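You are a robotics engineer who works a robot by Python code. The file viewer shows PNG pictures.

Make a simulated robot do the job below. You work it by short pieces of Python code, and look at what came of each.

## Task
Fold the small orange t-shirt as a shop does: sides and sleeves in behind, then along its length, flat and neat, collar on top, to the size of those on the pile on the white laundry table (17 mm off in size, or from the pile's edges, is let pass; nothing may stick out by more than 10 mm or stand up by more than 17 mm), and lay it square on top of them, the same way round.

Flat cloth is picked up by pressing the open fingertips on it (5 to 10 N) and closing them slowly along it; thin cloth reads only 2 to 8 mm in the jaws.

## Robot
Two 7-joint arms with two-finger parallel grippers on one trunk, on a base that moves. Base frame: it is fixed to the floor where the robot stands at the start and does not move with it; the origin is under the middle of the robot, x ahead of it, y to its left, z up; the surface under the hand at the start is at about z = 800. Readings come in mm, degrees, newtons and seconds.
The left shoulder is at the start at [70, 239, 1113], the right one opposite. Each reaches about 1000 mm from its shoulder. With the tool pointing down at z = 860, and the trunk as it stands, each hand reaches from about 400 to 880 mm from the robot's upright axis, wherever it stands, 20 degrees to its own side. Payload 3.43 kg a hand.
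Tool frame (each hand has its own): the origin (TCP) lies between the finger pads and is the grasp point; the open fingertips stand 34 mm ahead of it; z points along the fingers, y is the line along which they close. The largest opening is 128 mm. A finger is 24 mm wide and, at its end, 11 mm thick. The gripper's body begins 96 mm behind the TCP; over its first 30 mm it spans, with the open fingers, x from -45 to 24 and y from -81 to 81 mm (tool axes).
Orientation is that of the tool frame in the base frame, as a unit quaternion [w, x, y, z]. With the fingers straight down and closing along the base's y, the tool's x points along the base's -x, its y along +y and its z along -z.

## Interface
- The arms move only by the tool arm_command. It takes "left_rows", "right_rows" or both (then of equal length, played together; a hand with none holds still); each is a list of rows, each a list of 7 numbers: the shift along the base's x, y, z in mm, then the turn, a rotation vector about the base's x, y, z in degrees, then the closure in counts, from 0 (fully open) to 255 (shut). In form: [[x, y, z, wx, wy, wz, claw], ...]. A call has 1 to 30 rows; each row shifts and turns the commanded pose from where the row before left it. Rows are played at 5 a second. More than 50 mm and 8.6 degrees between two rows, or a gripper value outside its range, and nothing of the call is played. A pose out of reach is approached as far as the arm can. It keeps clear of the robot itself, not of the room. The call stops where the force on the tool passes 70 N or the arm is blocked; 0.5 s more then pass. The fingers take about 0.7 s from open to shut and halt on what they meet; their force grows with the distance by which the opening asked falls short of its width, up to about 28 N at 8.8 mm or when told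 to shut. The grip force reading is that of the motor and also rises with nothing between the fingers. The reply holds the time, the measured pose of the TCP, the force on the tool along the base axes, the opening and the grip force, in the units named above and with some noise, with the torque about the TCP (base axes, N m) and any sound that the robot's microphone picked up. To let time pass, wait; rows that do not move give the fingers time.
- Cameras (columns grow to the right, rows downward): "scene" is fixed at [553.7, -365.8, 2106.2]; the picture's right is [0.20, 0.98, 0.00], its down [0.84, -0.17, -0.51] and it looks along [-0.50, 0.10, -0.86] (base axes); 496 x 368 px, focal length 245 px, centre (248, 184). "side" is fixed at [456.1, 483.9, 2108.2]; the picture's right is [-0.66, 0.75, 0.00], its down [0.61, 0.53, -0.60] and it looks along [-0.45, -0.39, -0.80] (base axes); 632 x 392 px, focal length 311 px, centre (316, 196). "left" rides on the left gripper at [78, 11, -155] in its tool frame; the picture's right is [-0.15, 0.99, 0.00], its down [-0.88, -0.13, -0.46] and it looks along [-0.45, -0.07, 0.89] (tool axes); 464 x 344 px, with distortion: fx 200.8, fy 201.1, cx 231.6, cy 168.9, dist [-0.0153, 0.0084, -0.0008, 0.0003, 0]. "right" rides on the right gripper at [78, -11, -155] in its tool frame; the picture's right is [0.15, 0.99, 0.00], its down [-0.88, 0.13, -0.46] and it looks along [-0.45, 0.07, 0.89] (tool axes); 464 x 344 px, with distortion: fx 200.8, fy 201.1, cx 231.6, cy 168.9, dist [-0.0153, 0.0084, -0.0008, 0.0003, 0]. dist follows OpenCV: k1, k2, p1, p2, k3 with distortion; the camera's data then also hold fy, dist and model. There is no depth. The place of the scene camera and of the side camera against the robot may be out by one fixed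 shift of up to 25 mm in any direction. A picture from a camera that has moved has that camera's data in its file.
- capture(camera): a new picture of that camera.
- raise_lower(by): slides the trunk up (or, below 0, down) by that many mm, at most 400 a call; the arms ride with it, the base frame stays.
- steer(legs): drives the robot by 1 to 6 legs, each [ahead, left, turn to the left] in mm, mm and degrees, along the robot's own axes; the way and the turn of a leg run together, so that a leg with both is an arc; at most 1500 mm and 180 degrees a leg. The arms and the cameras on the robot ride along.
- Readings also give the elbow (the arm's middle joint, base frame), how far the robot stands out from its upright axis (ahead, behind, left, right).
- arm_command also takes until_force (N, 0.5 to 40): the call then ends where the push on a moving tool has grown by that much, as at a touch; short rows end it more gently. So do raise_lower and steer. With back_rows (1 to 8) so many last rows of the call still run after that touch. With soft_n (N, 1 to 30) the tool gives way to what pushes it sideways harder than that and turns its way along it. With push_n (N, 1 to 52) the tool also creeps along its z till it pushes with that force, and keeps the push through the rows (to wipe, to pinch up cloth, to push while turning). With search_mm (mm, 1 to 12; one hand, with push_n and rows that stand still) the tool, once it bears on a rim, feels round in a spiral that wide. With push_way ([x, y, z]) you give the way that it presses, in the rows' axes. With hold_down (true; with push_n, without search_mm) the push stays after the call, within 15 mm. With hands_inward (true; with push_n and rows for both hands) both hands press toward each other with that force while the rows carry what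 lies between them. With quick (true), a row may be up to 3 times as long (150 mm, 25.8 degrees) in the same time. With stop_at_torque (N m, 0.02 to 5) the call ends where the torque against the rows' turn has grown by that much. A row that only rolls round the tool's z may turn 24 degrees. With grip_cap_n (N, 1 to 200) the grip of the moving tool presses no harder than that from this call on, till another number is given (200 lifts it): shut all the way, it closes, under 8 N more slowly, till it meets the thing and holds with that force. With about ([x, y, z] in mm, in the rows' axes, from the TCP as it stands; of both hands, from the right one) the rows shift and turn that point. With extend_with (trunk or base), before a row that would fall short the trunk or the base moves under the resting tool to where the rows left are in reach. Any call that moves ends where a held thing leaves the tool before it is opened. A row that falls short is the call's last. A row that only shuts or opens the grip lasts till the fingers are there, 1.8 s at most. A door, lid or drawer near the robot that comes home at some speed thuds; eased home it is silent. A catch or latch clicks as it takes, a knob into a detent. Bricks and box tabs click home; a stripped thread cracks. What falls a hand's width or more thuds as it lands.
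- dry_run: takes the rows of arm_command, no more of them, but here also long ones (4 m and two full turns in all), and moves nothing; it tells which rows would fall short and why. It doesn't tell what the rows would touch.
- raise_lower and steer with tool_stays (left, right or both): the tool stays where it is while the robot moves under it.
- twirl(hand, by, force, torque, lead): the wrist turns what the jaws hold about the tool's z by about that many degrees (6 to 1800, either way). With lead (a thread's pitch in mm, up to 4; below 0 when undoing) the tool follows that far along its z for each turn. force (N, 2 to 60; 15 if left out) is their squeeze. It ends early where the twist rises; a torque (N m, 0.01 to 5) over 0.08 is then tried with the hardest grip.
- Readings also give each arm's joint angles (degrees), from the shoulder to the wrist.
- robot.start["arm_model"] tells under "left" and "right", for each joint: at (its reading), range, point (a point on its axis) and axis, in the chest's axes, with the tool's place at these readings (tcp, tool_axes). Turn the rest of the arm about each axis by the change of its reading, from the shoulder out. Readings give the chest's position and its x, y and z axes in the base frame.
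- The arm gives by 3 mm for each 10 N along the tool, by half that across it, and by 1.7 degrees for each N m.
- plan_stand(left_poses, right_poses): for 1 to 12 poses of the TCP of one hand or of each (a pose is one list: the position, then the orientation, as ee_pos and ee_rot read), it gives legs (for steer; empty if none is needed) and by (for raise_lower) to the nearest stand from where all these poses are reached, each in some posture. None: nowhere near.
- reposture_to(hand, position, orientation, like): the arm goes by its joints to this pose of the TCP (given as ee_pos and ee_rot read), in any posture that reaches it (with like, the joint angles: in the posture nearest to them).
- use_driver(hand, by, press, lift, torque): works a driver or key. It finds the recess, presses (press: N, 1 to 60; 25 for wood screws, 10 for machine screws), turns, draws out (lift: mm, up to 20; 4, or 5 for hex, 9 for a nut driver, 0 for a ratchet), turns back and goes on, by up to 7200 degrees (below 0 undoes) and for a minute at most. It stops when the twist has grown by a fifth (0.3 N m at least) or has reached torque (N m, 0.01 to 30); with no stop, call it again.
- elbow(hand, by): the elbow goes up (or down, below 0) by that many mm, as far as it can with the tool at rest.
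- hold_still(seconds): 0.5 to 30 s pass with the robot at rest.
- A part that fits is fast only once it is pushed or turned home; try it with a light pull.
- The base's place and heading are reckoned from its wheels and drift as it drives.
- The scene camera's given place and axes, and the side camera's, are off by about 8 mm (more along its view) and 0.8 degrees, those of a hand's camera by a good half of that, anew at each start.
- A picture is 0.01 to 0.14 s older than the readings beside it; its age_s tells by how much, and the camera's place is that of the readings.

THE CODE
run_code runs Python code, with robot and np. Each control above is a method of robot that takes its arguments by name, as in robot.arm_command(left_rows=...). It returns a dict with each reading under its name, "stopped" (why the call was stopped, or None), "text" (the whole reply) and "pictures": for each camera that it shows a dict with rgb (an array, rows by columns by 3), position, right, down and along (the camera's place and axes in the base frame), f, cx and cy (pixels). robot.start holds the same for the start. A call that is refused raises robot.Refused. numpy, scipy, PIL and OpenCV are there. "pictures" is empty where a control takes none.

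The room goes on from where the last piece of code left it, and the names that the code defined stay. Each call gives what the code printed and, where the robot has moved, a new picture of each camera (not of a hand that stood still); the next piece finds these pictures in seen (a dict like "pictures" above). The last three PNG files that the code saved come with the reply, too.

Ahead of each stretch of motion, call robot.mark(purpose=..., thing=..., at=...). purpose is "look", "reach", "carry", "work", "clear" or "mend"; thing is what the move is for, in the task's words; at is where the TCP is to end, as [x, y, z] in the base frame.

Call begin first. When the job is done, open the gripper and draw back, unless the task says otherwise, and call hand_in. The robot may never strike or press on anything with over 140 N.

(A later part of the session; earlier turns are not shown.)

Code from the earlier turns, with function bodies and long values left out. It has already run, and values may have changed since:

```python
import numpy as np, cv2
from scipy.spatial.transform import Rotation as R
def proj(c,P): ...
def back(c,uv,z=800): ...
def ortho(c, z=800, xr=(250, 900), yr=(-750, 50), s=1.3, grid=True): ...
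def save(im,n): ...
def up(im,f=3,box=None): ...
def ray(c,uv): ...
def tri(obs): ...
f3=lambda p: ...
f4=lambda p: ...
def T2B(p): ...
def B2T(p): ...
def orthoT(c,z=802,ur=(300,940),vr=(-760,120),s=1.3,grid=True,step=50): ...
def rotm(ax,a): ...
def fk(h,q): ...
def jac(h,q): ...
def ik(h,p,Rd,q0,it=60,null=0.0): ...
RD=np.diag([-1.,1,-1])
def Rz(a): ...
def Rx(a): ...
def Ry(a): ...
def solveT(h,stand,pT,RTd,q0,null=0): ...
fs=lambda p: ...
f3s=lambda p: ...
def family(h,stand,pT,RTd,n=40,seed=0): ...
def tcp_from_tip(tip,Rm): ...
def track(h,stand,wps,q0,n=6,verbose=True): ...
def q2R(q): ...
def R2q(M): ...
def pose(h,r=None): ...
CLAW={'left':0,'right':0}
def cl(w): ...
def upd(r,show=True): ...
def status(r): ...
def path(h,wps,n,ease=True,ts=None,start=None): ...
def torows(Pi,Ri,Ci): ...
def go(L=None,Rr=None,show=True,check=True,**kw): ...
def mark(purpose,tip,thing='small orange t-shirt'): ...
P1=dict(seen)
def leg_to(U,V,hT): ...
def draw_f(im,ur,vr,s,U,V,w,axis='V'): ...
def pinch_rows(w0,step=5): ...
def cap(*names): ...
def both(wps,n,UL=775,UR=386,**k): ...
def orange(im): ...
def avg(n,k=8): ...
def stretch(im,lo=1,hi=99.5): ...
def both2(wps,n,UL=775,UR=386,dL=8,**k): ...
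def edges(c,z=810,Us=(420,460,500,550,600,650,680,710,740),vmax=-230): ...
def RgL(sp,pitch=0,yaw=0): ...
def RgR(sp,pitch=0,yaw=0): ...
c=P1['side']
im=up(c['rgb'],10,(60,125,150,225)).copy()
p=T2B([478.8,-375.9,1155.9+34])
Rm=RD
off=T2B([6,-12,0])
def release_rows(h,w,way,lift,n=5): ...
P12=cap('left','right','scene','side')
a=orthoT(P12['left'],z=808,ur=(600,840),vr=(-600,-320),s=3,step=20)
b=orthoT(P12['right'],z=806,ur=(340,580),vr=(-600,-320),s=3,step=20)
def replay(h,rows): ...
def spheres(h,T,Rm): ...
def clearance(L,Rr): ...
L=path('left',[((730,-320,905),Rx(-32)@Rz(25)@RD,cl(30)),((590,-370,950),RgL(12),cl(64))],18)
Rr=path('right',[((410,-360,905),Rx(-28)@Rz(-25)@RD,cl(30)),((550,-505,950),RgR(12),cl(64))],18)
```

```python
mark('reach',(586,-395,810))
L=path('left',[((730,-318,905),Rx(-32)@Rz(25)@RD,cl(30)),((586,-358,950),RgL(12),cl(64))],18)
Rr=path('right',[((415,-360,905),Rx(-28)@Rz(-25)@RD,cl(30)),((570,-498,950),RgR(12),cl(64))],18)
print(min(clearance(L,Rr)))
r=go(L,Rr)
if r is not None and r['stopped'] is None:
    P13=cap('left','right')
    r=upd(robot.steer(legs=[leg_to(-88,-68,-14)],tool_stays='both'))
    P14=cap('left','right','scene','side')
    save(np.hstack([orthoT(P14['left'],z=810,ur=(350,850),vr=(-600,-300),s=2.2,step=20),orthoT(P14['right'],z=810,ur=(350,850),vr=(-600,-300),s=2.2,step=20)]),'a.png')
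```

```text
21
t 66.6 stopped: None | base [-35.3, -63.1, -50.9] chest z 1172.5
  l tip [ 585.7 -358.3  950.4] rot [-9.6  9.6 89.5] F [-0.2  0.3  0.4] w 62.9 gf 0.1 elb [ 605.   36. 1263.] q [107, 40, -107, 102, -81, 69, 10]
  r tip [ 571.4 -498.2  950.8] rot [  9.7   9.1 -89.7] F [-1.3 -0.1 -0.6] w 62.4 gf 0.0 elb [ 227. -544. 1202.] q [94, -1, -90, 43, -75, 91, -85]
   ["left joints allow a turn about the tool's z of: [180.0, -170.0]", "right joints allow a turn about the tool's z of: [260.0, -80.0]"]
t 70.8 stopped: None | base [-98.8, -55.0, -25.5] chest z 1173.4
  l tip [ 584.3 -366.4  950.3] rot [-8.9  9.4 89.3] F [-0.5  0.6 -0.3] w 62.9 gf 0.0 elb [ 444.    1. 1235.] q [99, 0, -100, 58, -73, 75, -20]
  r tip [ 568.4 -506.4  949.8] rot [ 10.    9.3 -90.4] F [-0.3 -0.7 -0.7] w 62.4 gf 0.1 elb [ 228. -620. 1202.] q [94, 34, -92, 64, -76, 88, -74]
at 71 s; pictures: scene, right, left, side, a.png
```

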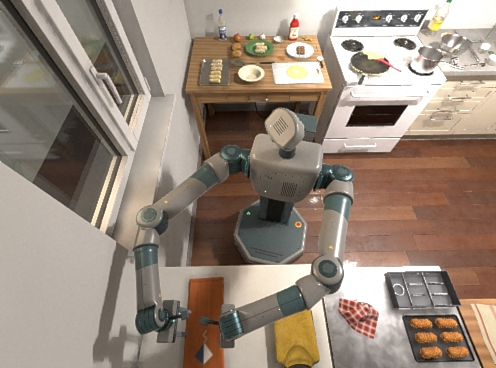

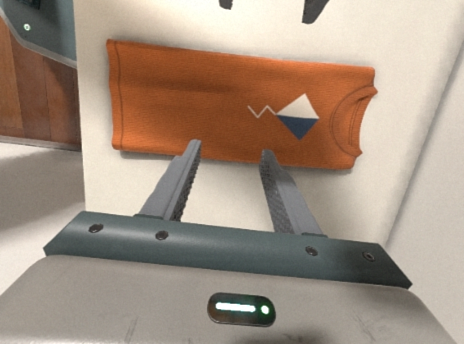

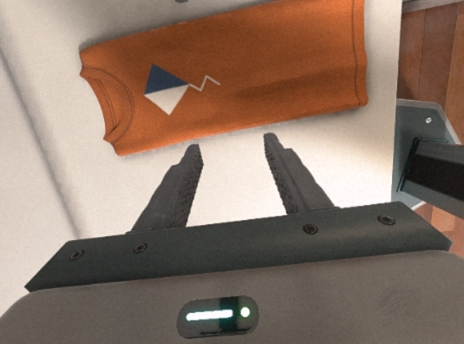

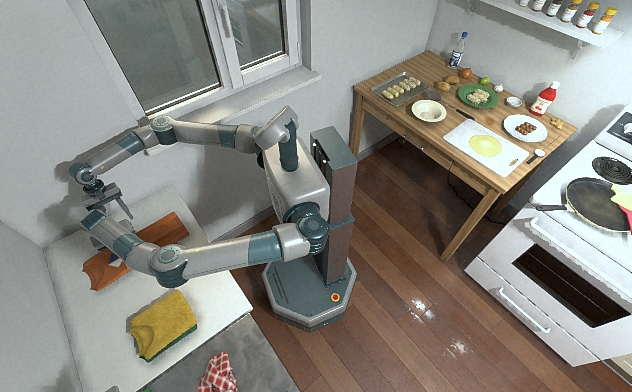

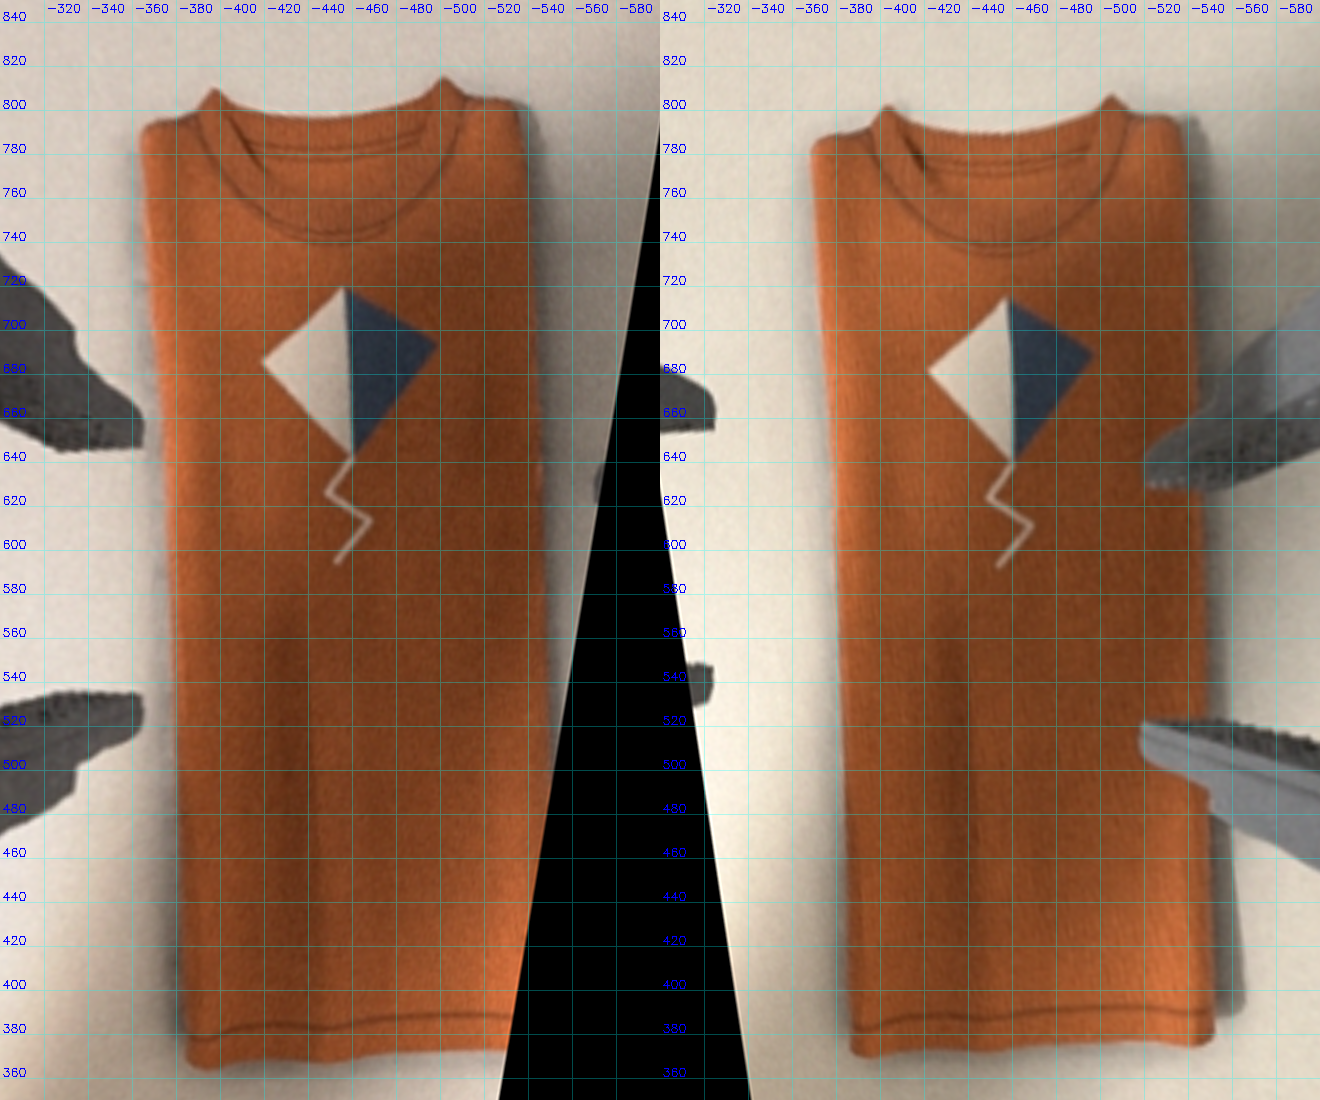

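```python
mark('reach',(586,-399,810))
L=path('left',[((586,-399,832),RgL(12,0,2),None)],8)
Rr=path('right',[((590.5,-526,832),RgR(12,0,2),None)],8)
print(clearance(L,Rr))
r=go(L,Rr)
P15=cap('left','right')
ur=(500,700);vr=(-580,-340)
a=orthoT(P15['left'],z=812,ur=ur,vr=vr,s=3.3,step=20); b=orthoT(P15['right'],z=812,ur=ur,vr=vr,s=3.3,step=20)
for im in (a,b):
    draw_f(im,ur,vr,3.3,586,-399,63,'U'); draw_f(im,ur,vr,3.3,590.5,-526,63,'U')
save(np.hstack([a,b]),'a.png')
```

```text
[21, 19, 16, 14, 11, 9, 8, 7]
t 73.9 stopped: None | base [-98.8, -55.0, -25.5] chest z 1173.4
  l tip [ 586.5 -396.6  831.7] rot [-9.7  9.3 91.6] F [-1.  -0.2 -0.1] w 62.9 gf 0.1 elb [ 432.  -38. 1160.] q [89, -6, -104, 50, -78, 67, -20]
  r tip [ 590.9 -524.1  832. ] rot [  8.9   9.5 -87.6] F [-0.3 -0.6  0.8] w 62.4 gf 0.0 elb [ 253. -591. 1139.] q [85, 28, -92, 51, -79, 82, -85]
   ["left joints allow a turn about the tool's z of: [150.0, -210.0]", "right joints allow a turn about the tool's z of: [260.0, -80.0]"]
at 74 s; pictures: scene, right, left, side, a.png
```

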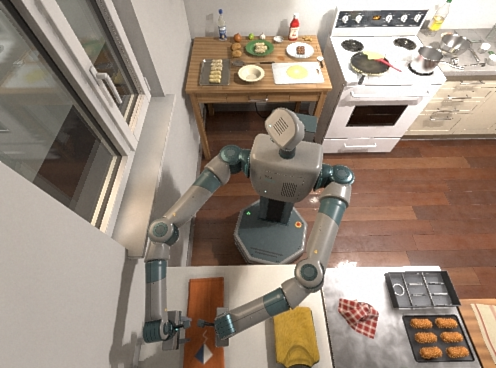

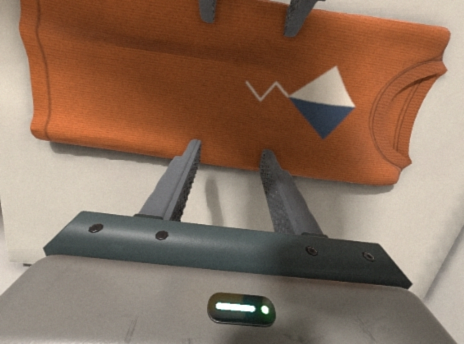

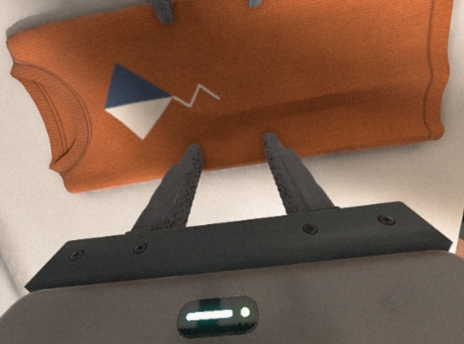

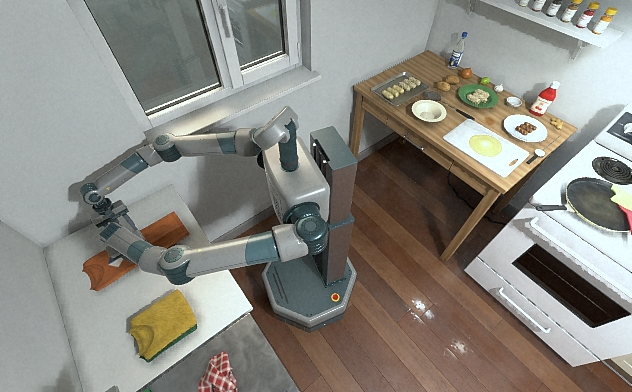

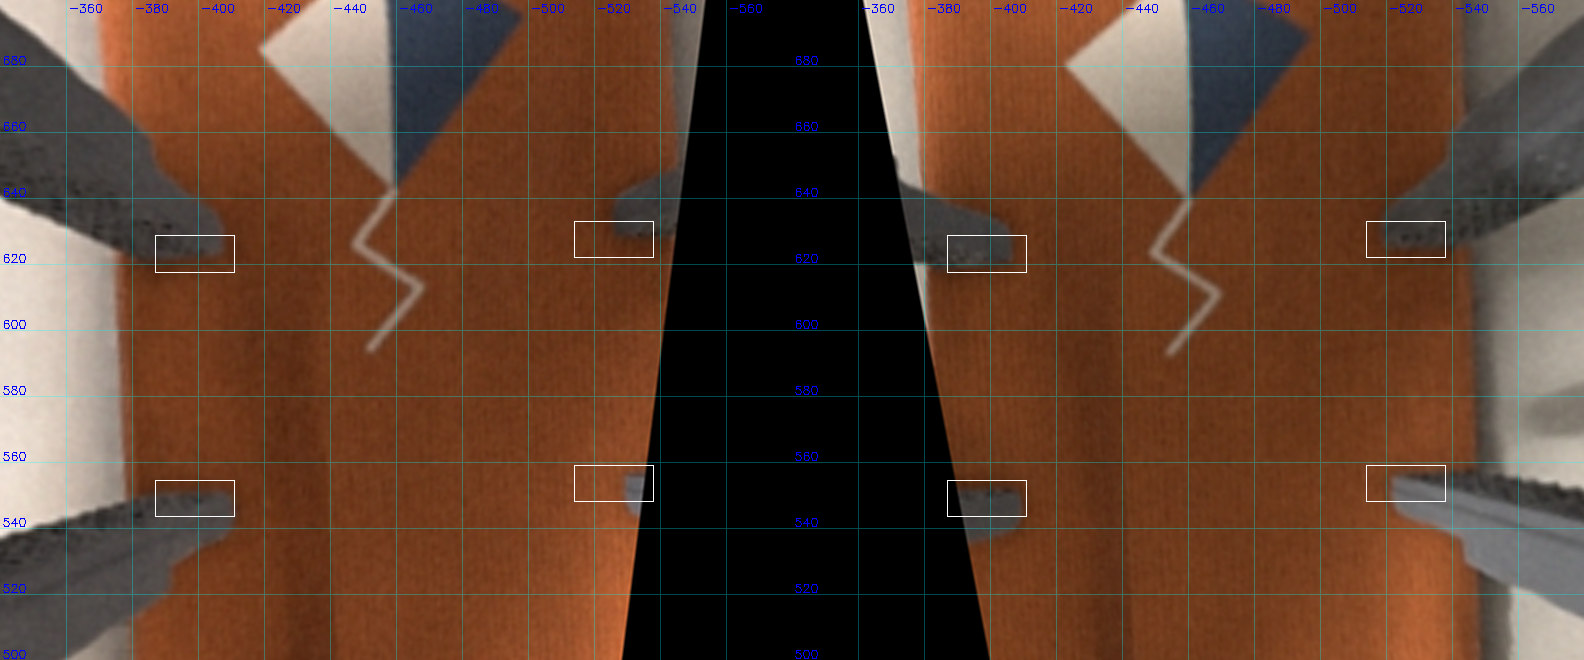

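```python
L=path('left',[((586,-397.5,814),None,None),((586,-397.5,802),None,None)],8,ease=False)
Rr=path('right',[((590.5,-525,814),None,None),((590.5,-525,802),None,None)],8,ease=False)
r=go(L,Rr,until_force=5)
```

```text
t 76.3 stopped: stopped in row 8 (left hand): the force on the tool changed by as much as was asked; the commanded pose now lies on the row's line, as far along as the tool got | base [-98.8, -55.0, -25.5] chest z 1173.3
  l tip [ 586.3 -398.   808. ] rot [-9.9  9.4 91.6] F [-1.  -0.4  1.9] w 62.9 gf 0.1 elb [ 429.  -43. 1144.] q [87, -6, -104, 48, -79, 66, -21]
  r tip [ 590.6 -524.8  806.3] rot [  8.9   9.5 -87.6] F [-1.4 -0.8  1.7] w 62.4 gf 0.0 elb [ 254. -586. 1125.] q [83, 28, -92, 50, -79, 81, -87]
   ["left joints allow a turn about the tool's z of: [150.0, -200.0]", "right joints allow a turn about the tool's z of: [260.0, -80.0]", "stopped in row 8 (left hand): the force on the tool changed by as much as was asked; the commanded pose now lies on the row's line, as far along as the tool got"]
at 76 s; pictures: scene, right, left, side
```

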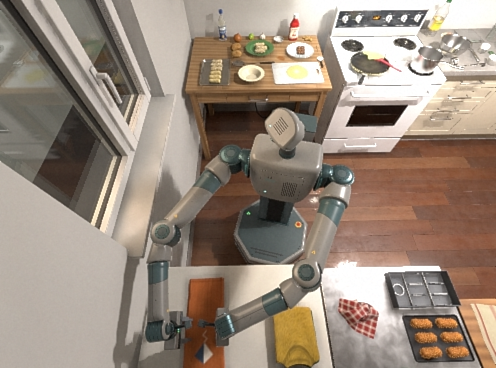

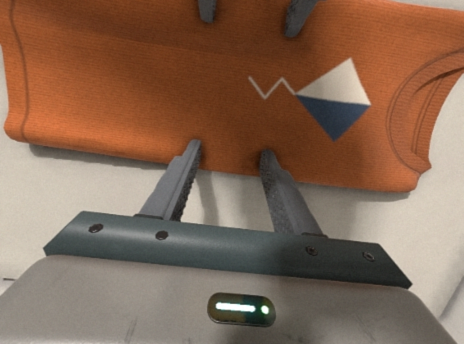

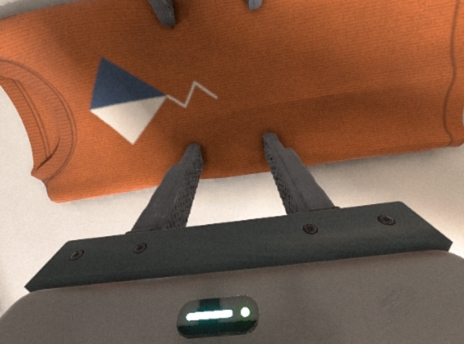

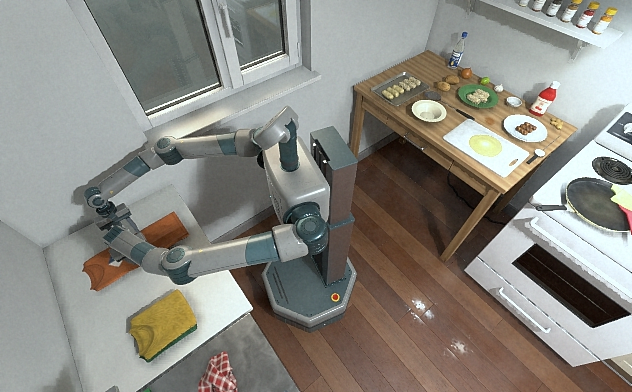

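```python
mark('work',(586,-398,807))
ws=[63]*3+[58,53,48,43,38,33,28,23,18,13,0,0]
rows=[[0,0,0,0,0,0,int(round(cl(w)))] for w in ws]
for i in range(3): rows[i][6]=CLAW['left']
r=go(rows,rows,check=False,push_n=7,push_way=[0,0,-1],grip_cap_n=24)
P16=cap('left','right')
save(np.vstack([up(P16['left']['rgb'],3,(0,0,464,220)),up(P16['right']['rgb'],3,(0,0,464,220))]),'a.png')
```

```text
t 80.8 stopped: None | base [-98.8, -55.0, -25.5] chest z 1173.4
  l tip [ 586.6 -397.5  807.5] rot [-9.9  9.1 91.8] F [-1.5 -0.2  7.1] w 7.6 gf 23.9 elb [ 429.  -45. 1143.] q [87, -7, -104, 47, -79, 66, -21]
  r tip [ 590.6 -524.9  805.6] rot [  9.6   9.6 -87.5] F [-1.8 -0.4  6.4] w 6.5 gf 24.8 elb [ 253. -586. 1123.] q [83, 28, -92, 49, -79, 80, -87]
   ["left joints allow a turn about the tool's z of: [150.0, -200.0]", "right joints allow a turn about the tool's z of: [260.0, -80.0]"]
at 81 s; pictures: scene, right, left, side, a.png
```

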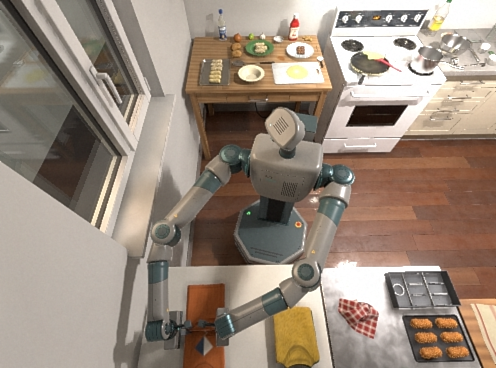

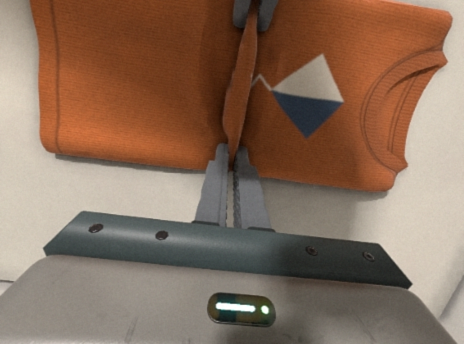

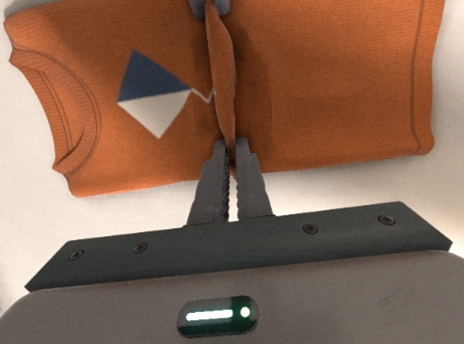

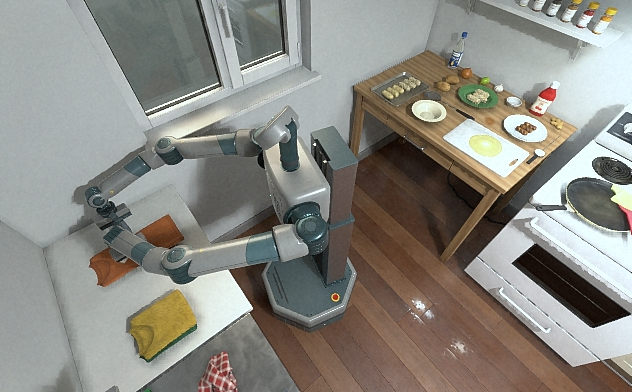

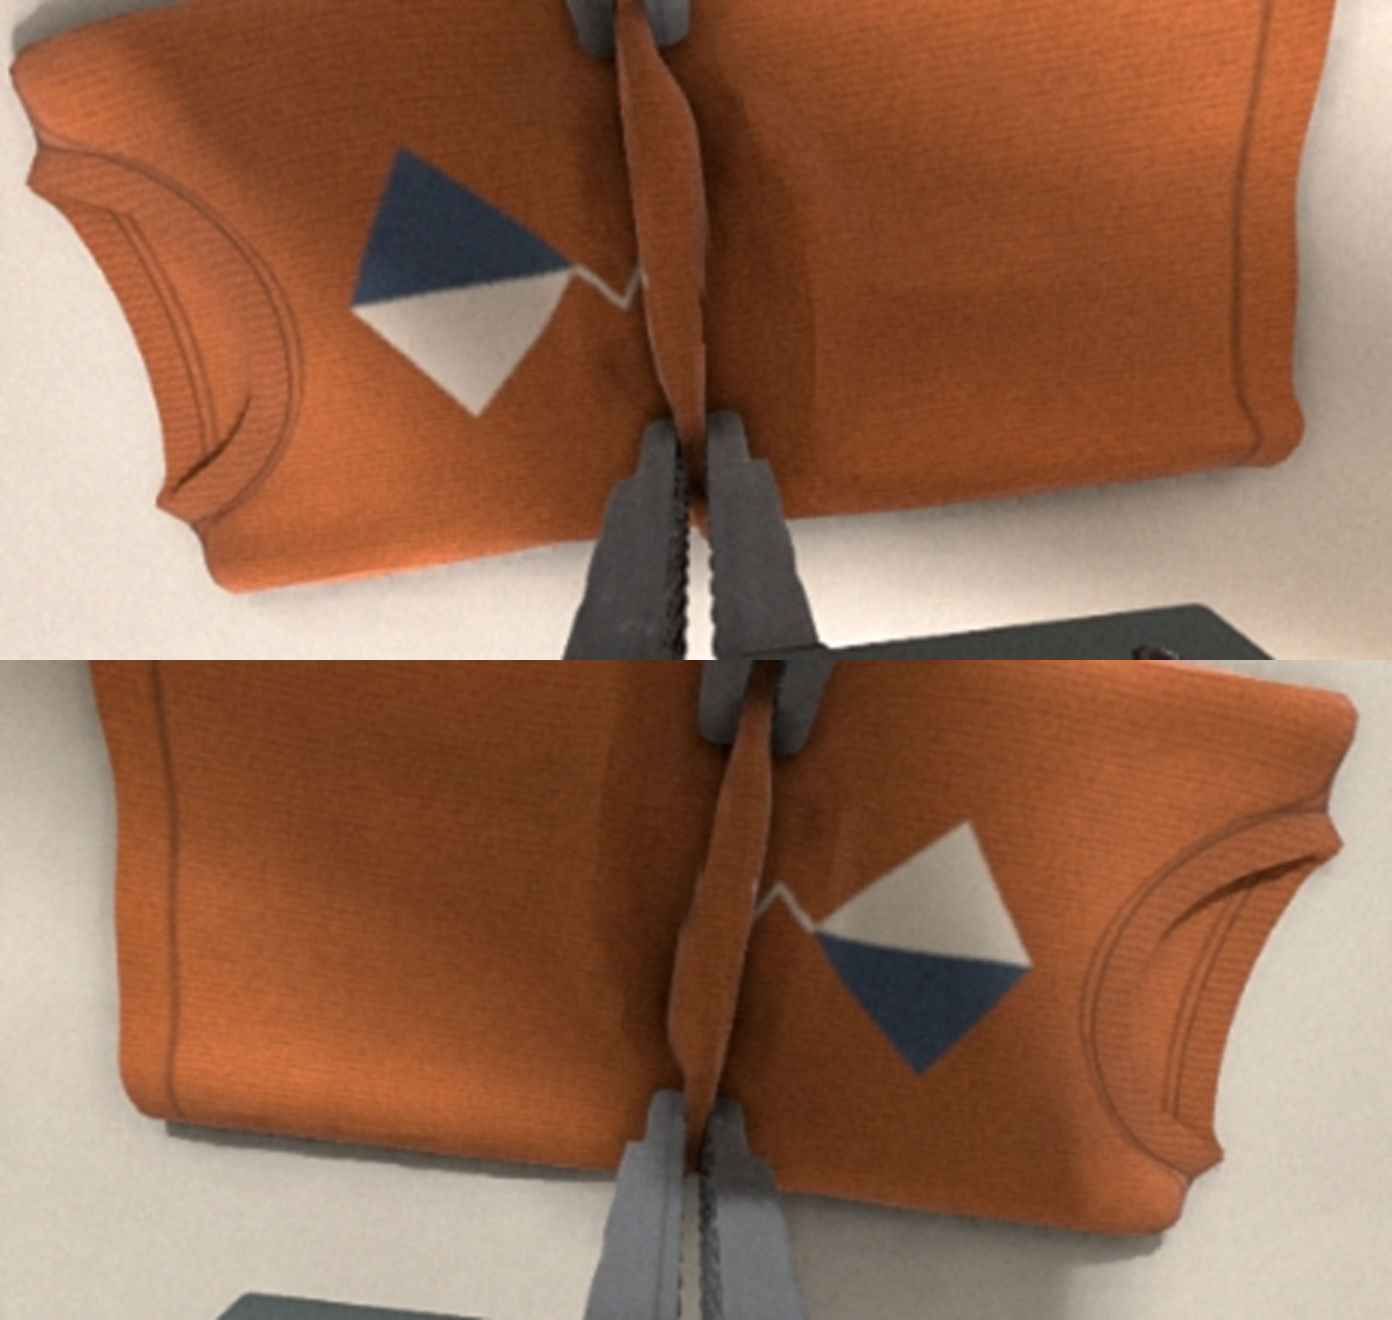

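```python
CLAW['left']=CLAW['right']=255
def pair(wps,n,half=64.3,**k):
    # wps: (U,V,z,pitch,yaw) of the middle of the held fold
    WL=[];WR=[]
    for U,V,z,pt,yw in wps:
        d=Rz(yw)@np.array([0,half,0]); c=np.array([U,V,z],float)
        WL.append((c+d+[0,0,0.5],RgL(12,pt,yw),None)); WR.append((c-d-[0,0,0.5],RgR(12,pt,yw),None))
    return path('left',WL,n,**k),path('right',WR,n,**k)
mark('carry',(750,-8,1065))
L,Rr=pair([(588.5,-459,900,0,2),(592,-445,1010,4,2),(630,-330,1066,10,2),(750,-72,1068,20,2)],30)
print(np.linalg.norm(np.array(L)[:,:3],axis=1).max(),min(clearance(L,Rr)))
r=go(L,Rr)
P17=cap('left','right','scene','side')
save(np.vstack([up(P17['left']['rgb'],3,(0,0,464,220)),up(P17['right']['rgb'],3,(0,0,464,220))]),'a.png')
save(up(P17['side']['rgb'],6,(40,240,240,392)),'b.png')
```

```text
33.14474156835325 8
t 88.2 stopped: None | base [-98.8, -55.0, -25.5] chest z 1173.6
  l tip [ 747.2   -7.7 1064.5] rot [-24.6  -6.5  88.3] F [-0.5  0.1  0.5] w 7.3 gf 22.5 elb [ 427.  299. 1286.] q [110, 40, -101, 80, -85, 73, -35]
  r tip [ 755.1 -133.8 1063.8] rot [ 24.3  -6.  -85. ] F [-1.   0.1 -0.7] w 6.5 gf 24.0 elb [ 340. -280. 1255.] q [101, -16, -86, 20, -82, 78, -73]
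   ["left joints allow a turn about the tool's z of: [130.0, -210.0]", "right joints allow a turn about the tool's z of: [250.0, -100.0]"]
at 88 s; pictures: scene, right, left, side, a.png, b.png
```

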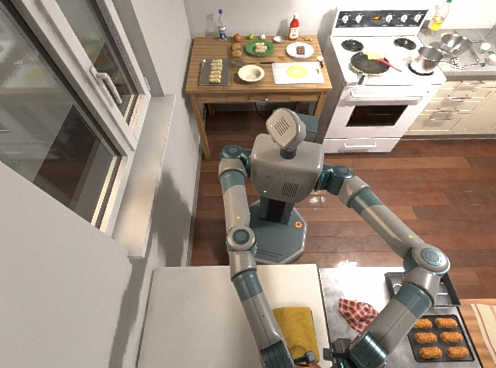

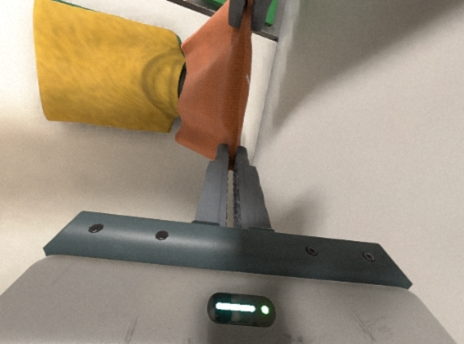

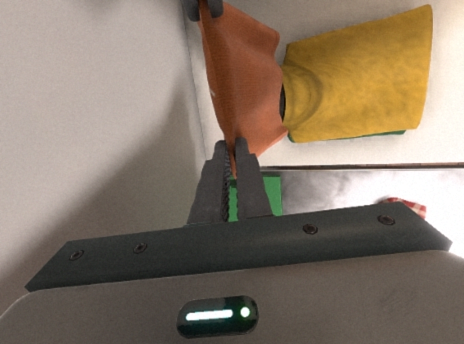

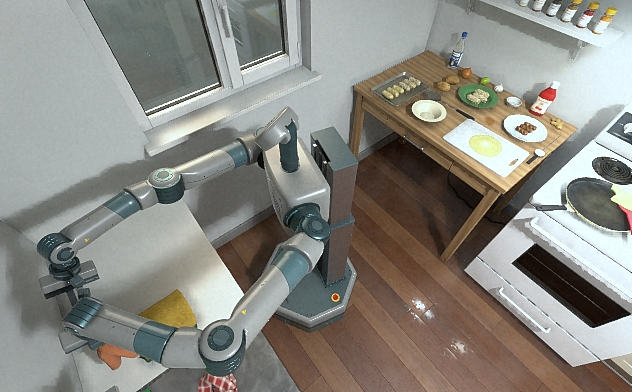

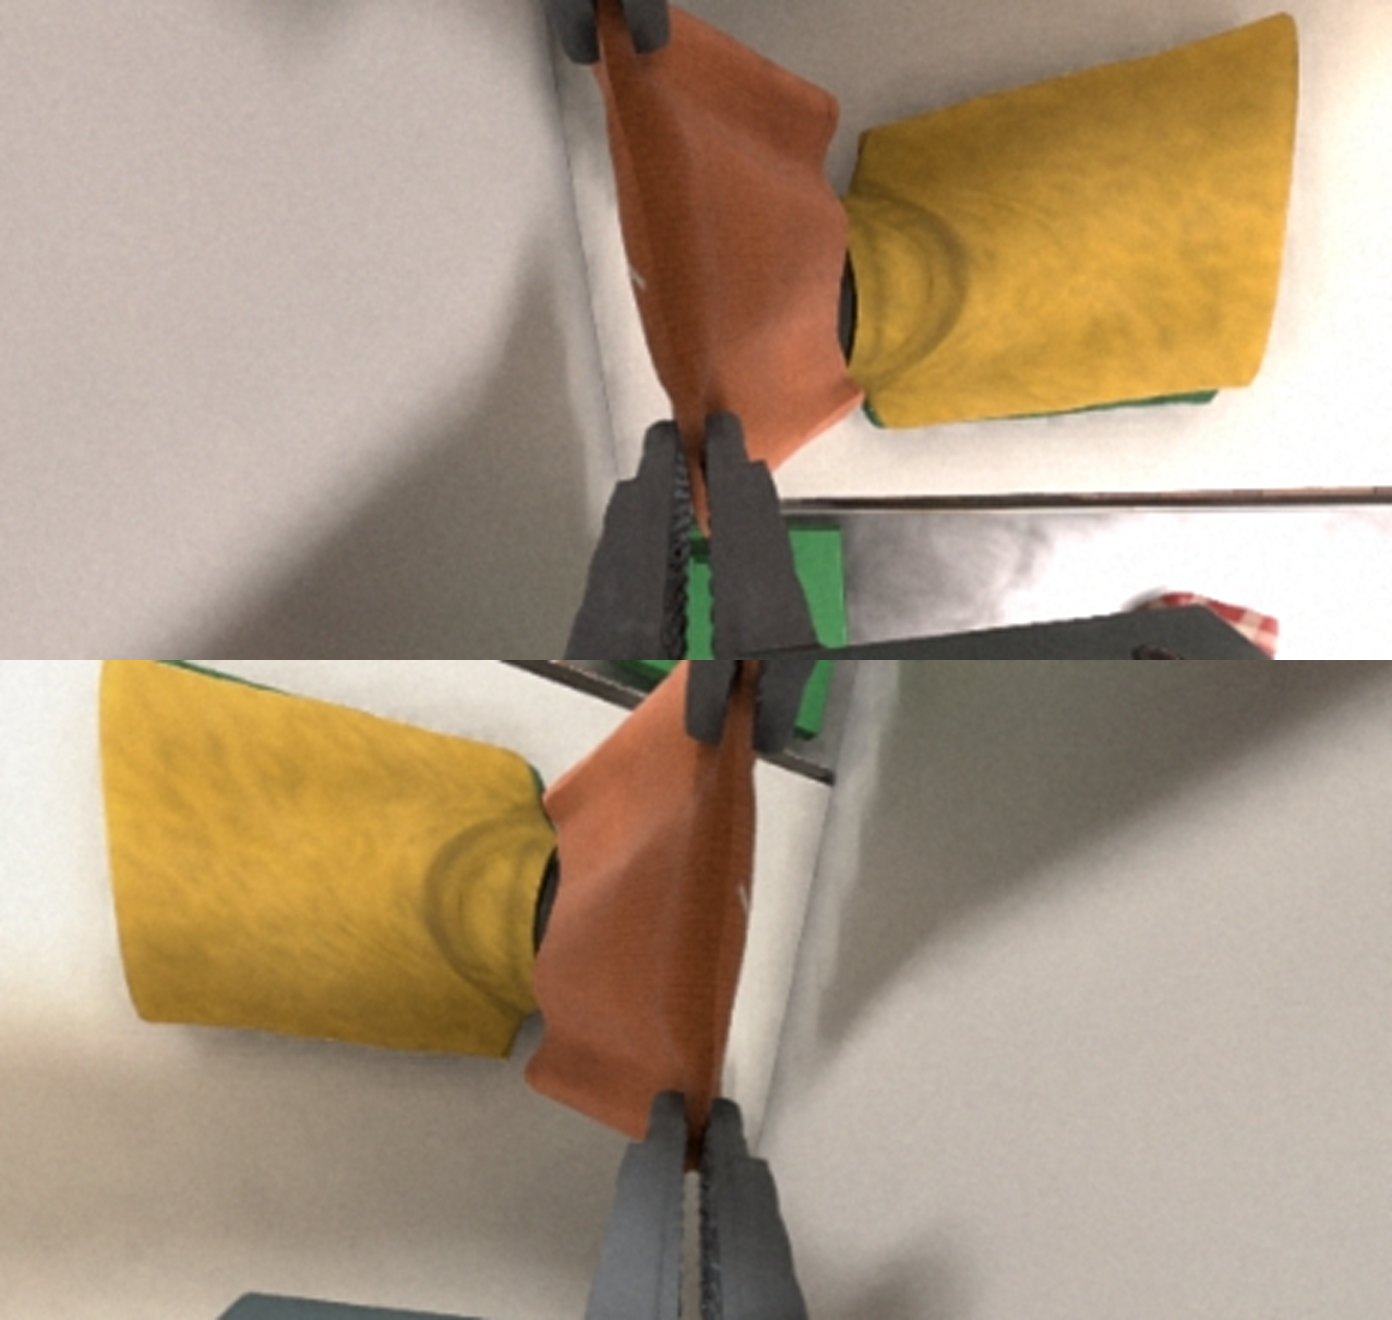

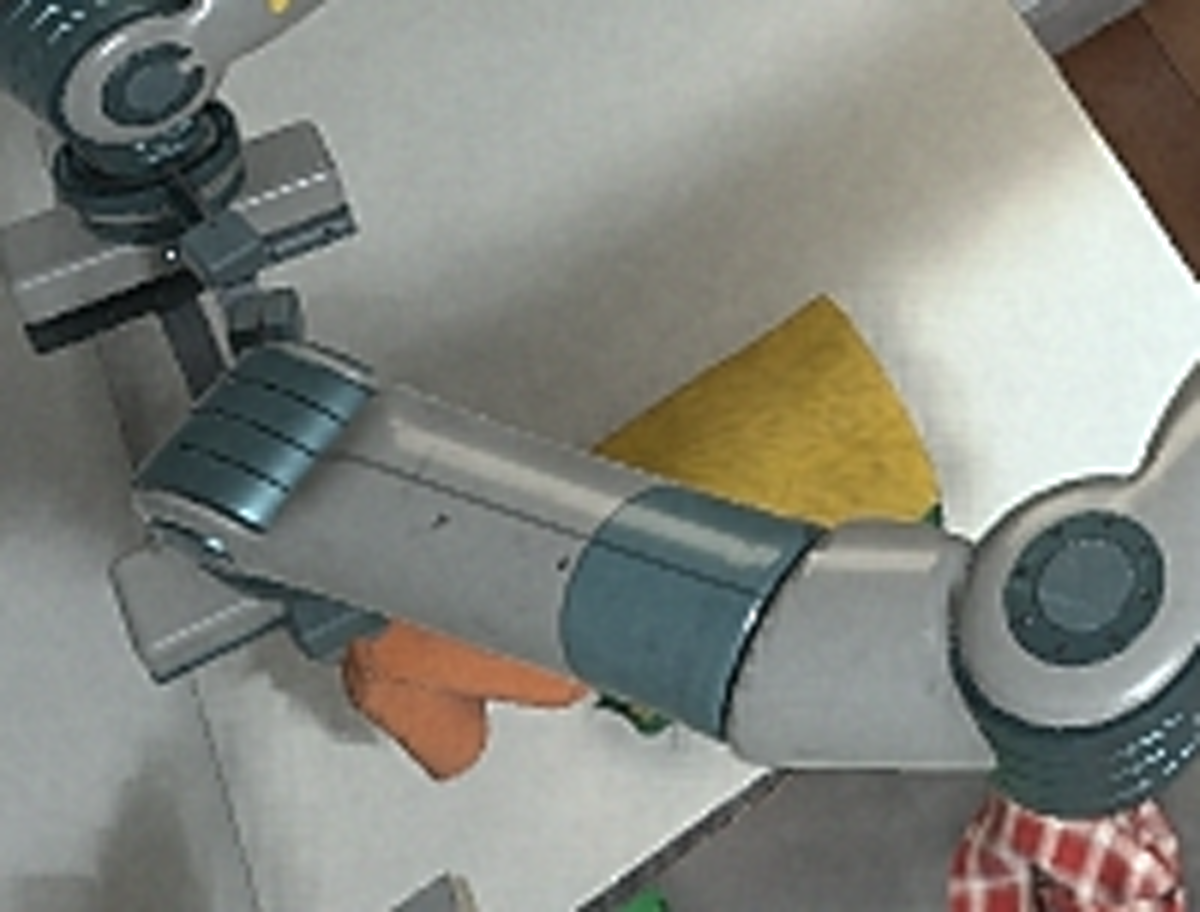

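```python
l,r_=P17['left'],P17['right']
g=lambda p,o=0:(np.array([p[0],p[1]-o])+.5)/3-.5
def triT(*obs):
    X,e=tri(obs); return B2T(X).round(1),e
print('cams',B2T(l['position']),B2T(r_['position']))
print('hem left corner',triT((l,g((864,396))),(r_,g((545,800),660))))
print('hem right corner',triT((l,g((838,100))),(r_,g((526,1078),660))))
print('pile near right',triT((l,g((1294,15))),(r_,g((140,1020),660))))
print('pile far right',triT((l,g((862,132))),(r_,g((511,1058),660))))
ur=(480,760);vr=(-190,60)
save(np.hstack([orthoT(c,z=830,ur=ur,vr=vr,s=3.2,step=20) for c in (l,r_)]),'a.png')
```

```text
cams [ 669.   -46.2 1250.8] [ 674.8  -99.9 1250. ]
hem left corner (array([719.2,   2.9, 834.3]), [1.1, 1.1])
hem right corner (array([ 719.1, -156. ,  888.8]), [0.7, 0.7])
pile near right (array([ 519.2, -158.5,  831.2]), [2.8, 2.8])
pile far right (array([ 714. , -152.3,  836.2]), [1.4, 1.4])
at 88 s; pictures: a.png
```

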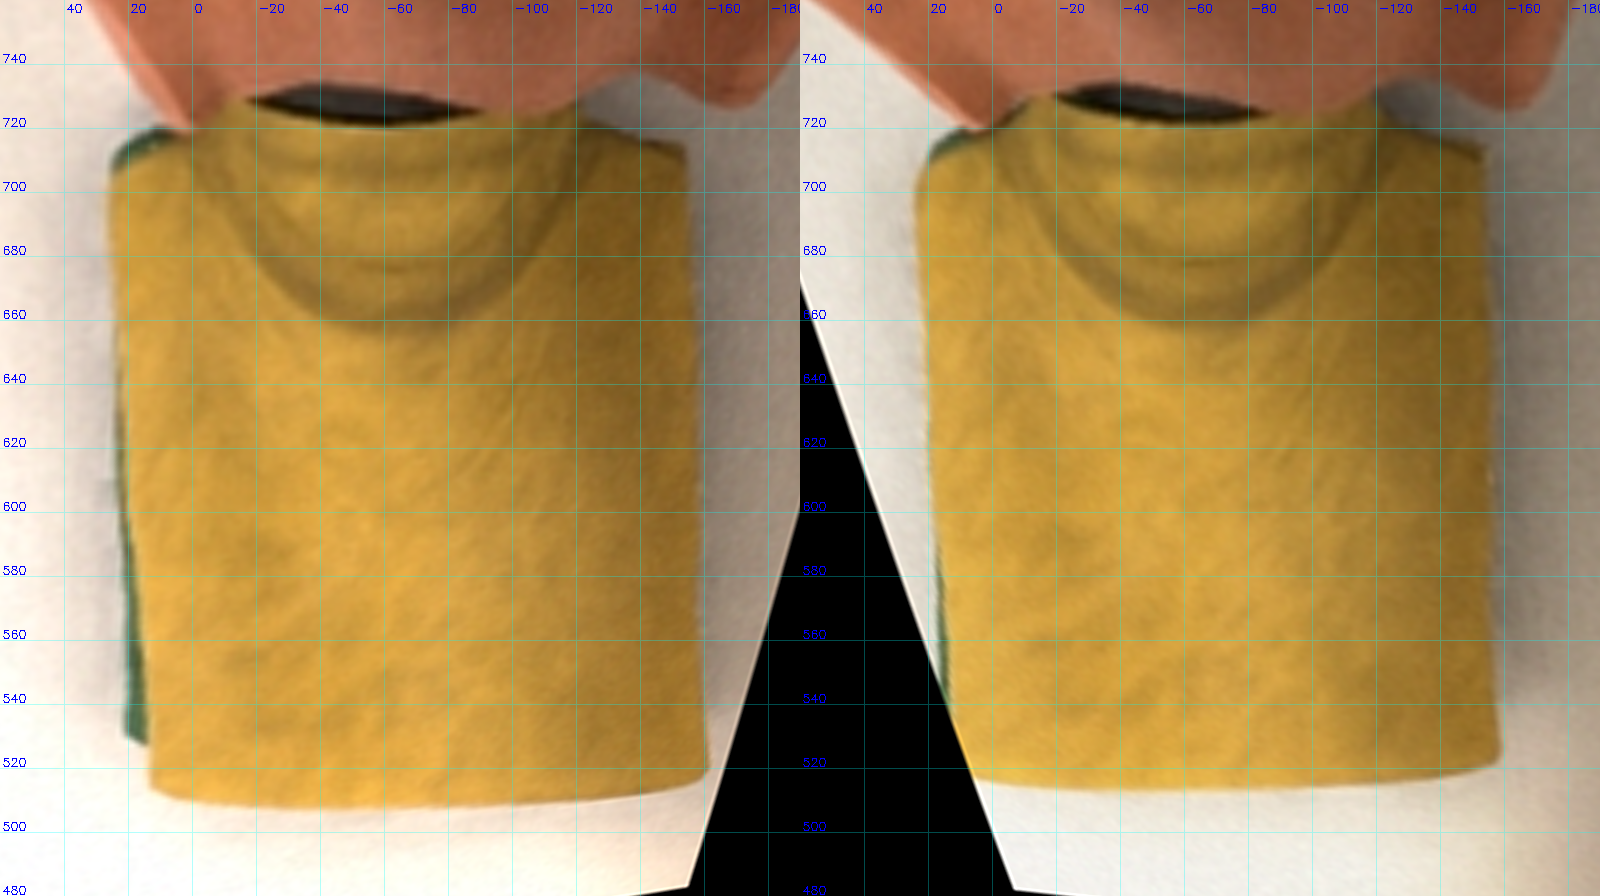

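```python
def Vp(U): return -68+(U-620)*np.tan(np.radians(2.3))
mark('carry',(700,-1,975))
L,Rr=pair([(782,Vp(782),1035,33,2.3),(778,Vp(778),1000,38,2.3),(735,Vp(735),985,40,2.3),(690,Vp(690),968,42,2.3)],16)
print(min(clearance(L,Rr)))
# check the rest of the way too
for pt in (46,50,54,58):
    L2,R2=pair([(782,Vp(782),1035,33,2.3),(778,Vp(778),1000,38,2.3),(690,Vp(690),968,42,2.3),(610,Vp(610),905,(42+pt)/2,2.3),(528,Vp(528),848,pt,2.3),(470,Vp(470),880,pt,2.3)],28)
    print(pt,robot.dry_run(left_rows=L2,right_rows=R2)['text'])
```

```text
5
46 left hand would fall short: row 25, 26, 27, 28 (row 25: joint 4 at its end (1 is at the shoulder); short by 12.0 mm and 0.0 degrees; the last pose is in reach with the trunk moved by 100.0 mm; with extend_with the robot looks for a place from which the rows are in reach)
50 left hand would fall short: row 21, 22, 25, 26, 27, 28 (row 21: joint 5 at its end (1 is at the shoulder); short by 12.0 mm and 1.0 degrees; the last pose is in reach with the trunk moved by 100.0 mm; with extend_with the robot looks for a place from which the rows are in reach)
54 left hand would fall short: row 19, 20, 21, 22, 26, 27, 28 (row 19: joint 5 at its end (1 is at the shoulder); short by 3.0 mm and 0.0 degrees; the last pose is in reach with the trunk moved by 100.0 mm; with extend_with the robot looks for a place from which the rows are in reach)
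right hand would fall short: row 22 (row 22: joint 5 at its end (1 is at the shoulder); short by 8.0 mm and 1.0 degrees; another posture of the arm reaches the last pose; with extend_with the robot looks for a place from which the rows are in reach)
58 left hand would fall short: row 19, 20, 21, 22, 26, 27, 28 (row 19: joint 5 at its end (1 is at the shoulder); short by 22.0 mm and 2.0 degrees; the last pose is in reach with the trunk moved by 100.0 mm; with extend_with the robot looks for a place from which the rows are in reach)
right hand would fall short: row 20, 21, 22 (row 20: joint 5 at its end (1 is at the shoulder); short by 17.0 mm and 1.0 degrees; another posture of the arm reaches the last pose; with extend_with the robot looks for a place from which the rows are in reach)
at 88 s; pictures: scene, side
```

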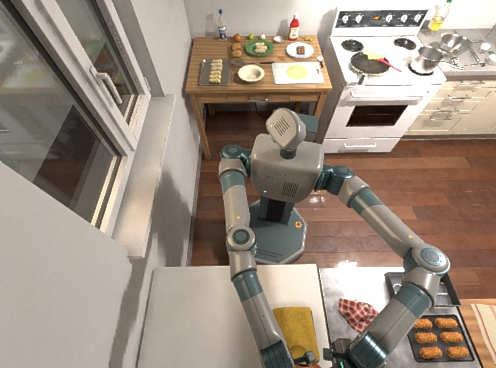

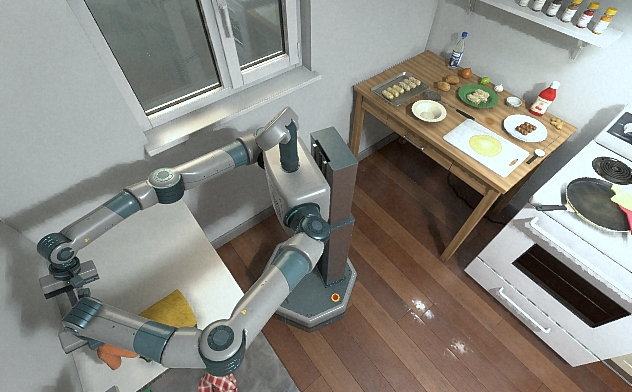

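```python
r=go(L,Rr)
P18=cap('left','right','scene','side')
save(np.vstack([up(P18['left']['rgb'],3,(0,0,464,220)),up(P18['right']['rgb'],3,(0,0,464,220))]),'a.png')
save(up(P18['side']['rgb'],6,(40,240,240,392)),'b.png')
```

```text
t 92.4 stopped: None | base [-98.8, -55.0, -25.5] chest z 1174.1
  l tip [687.6  -1.3 968.9] rot [-41.1 -24.3  83.2] F [-0.8 -1.   0.2] w 7.0 gf 24.1 elb [ 406.  366. 1233.] q [103, 50, -109, 116, -130, 63, 1]
  r tip [ 689.6 -129.7  967.2] rot [ 41.4 -22.2 -78.6] F [ 0.  -0.6 -0.4] w 6.5 gf 24.0 elb [ 321. -469. 1218.] q [97, 10, -101, 87, -118, 51, -21]
   ["left joints allow a turn about the tool's z of: [190.0, -230.0]", "right joints allow a turn about the tool's z of: [240.0, -180.0]"]
at 92 s; pictures: scene, right, left, side, a.png, b.png
```

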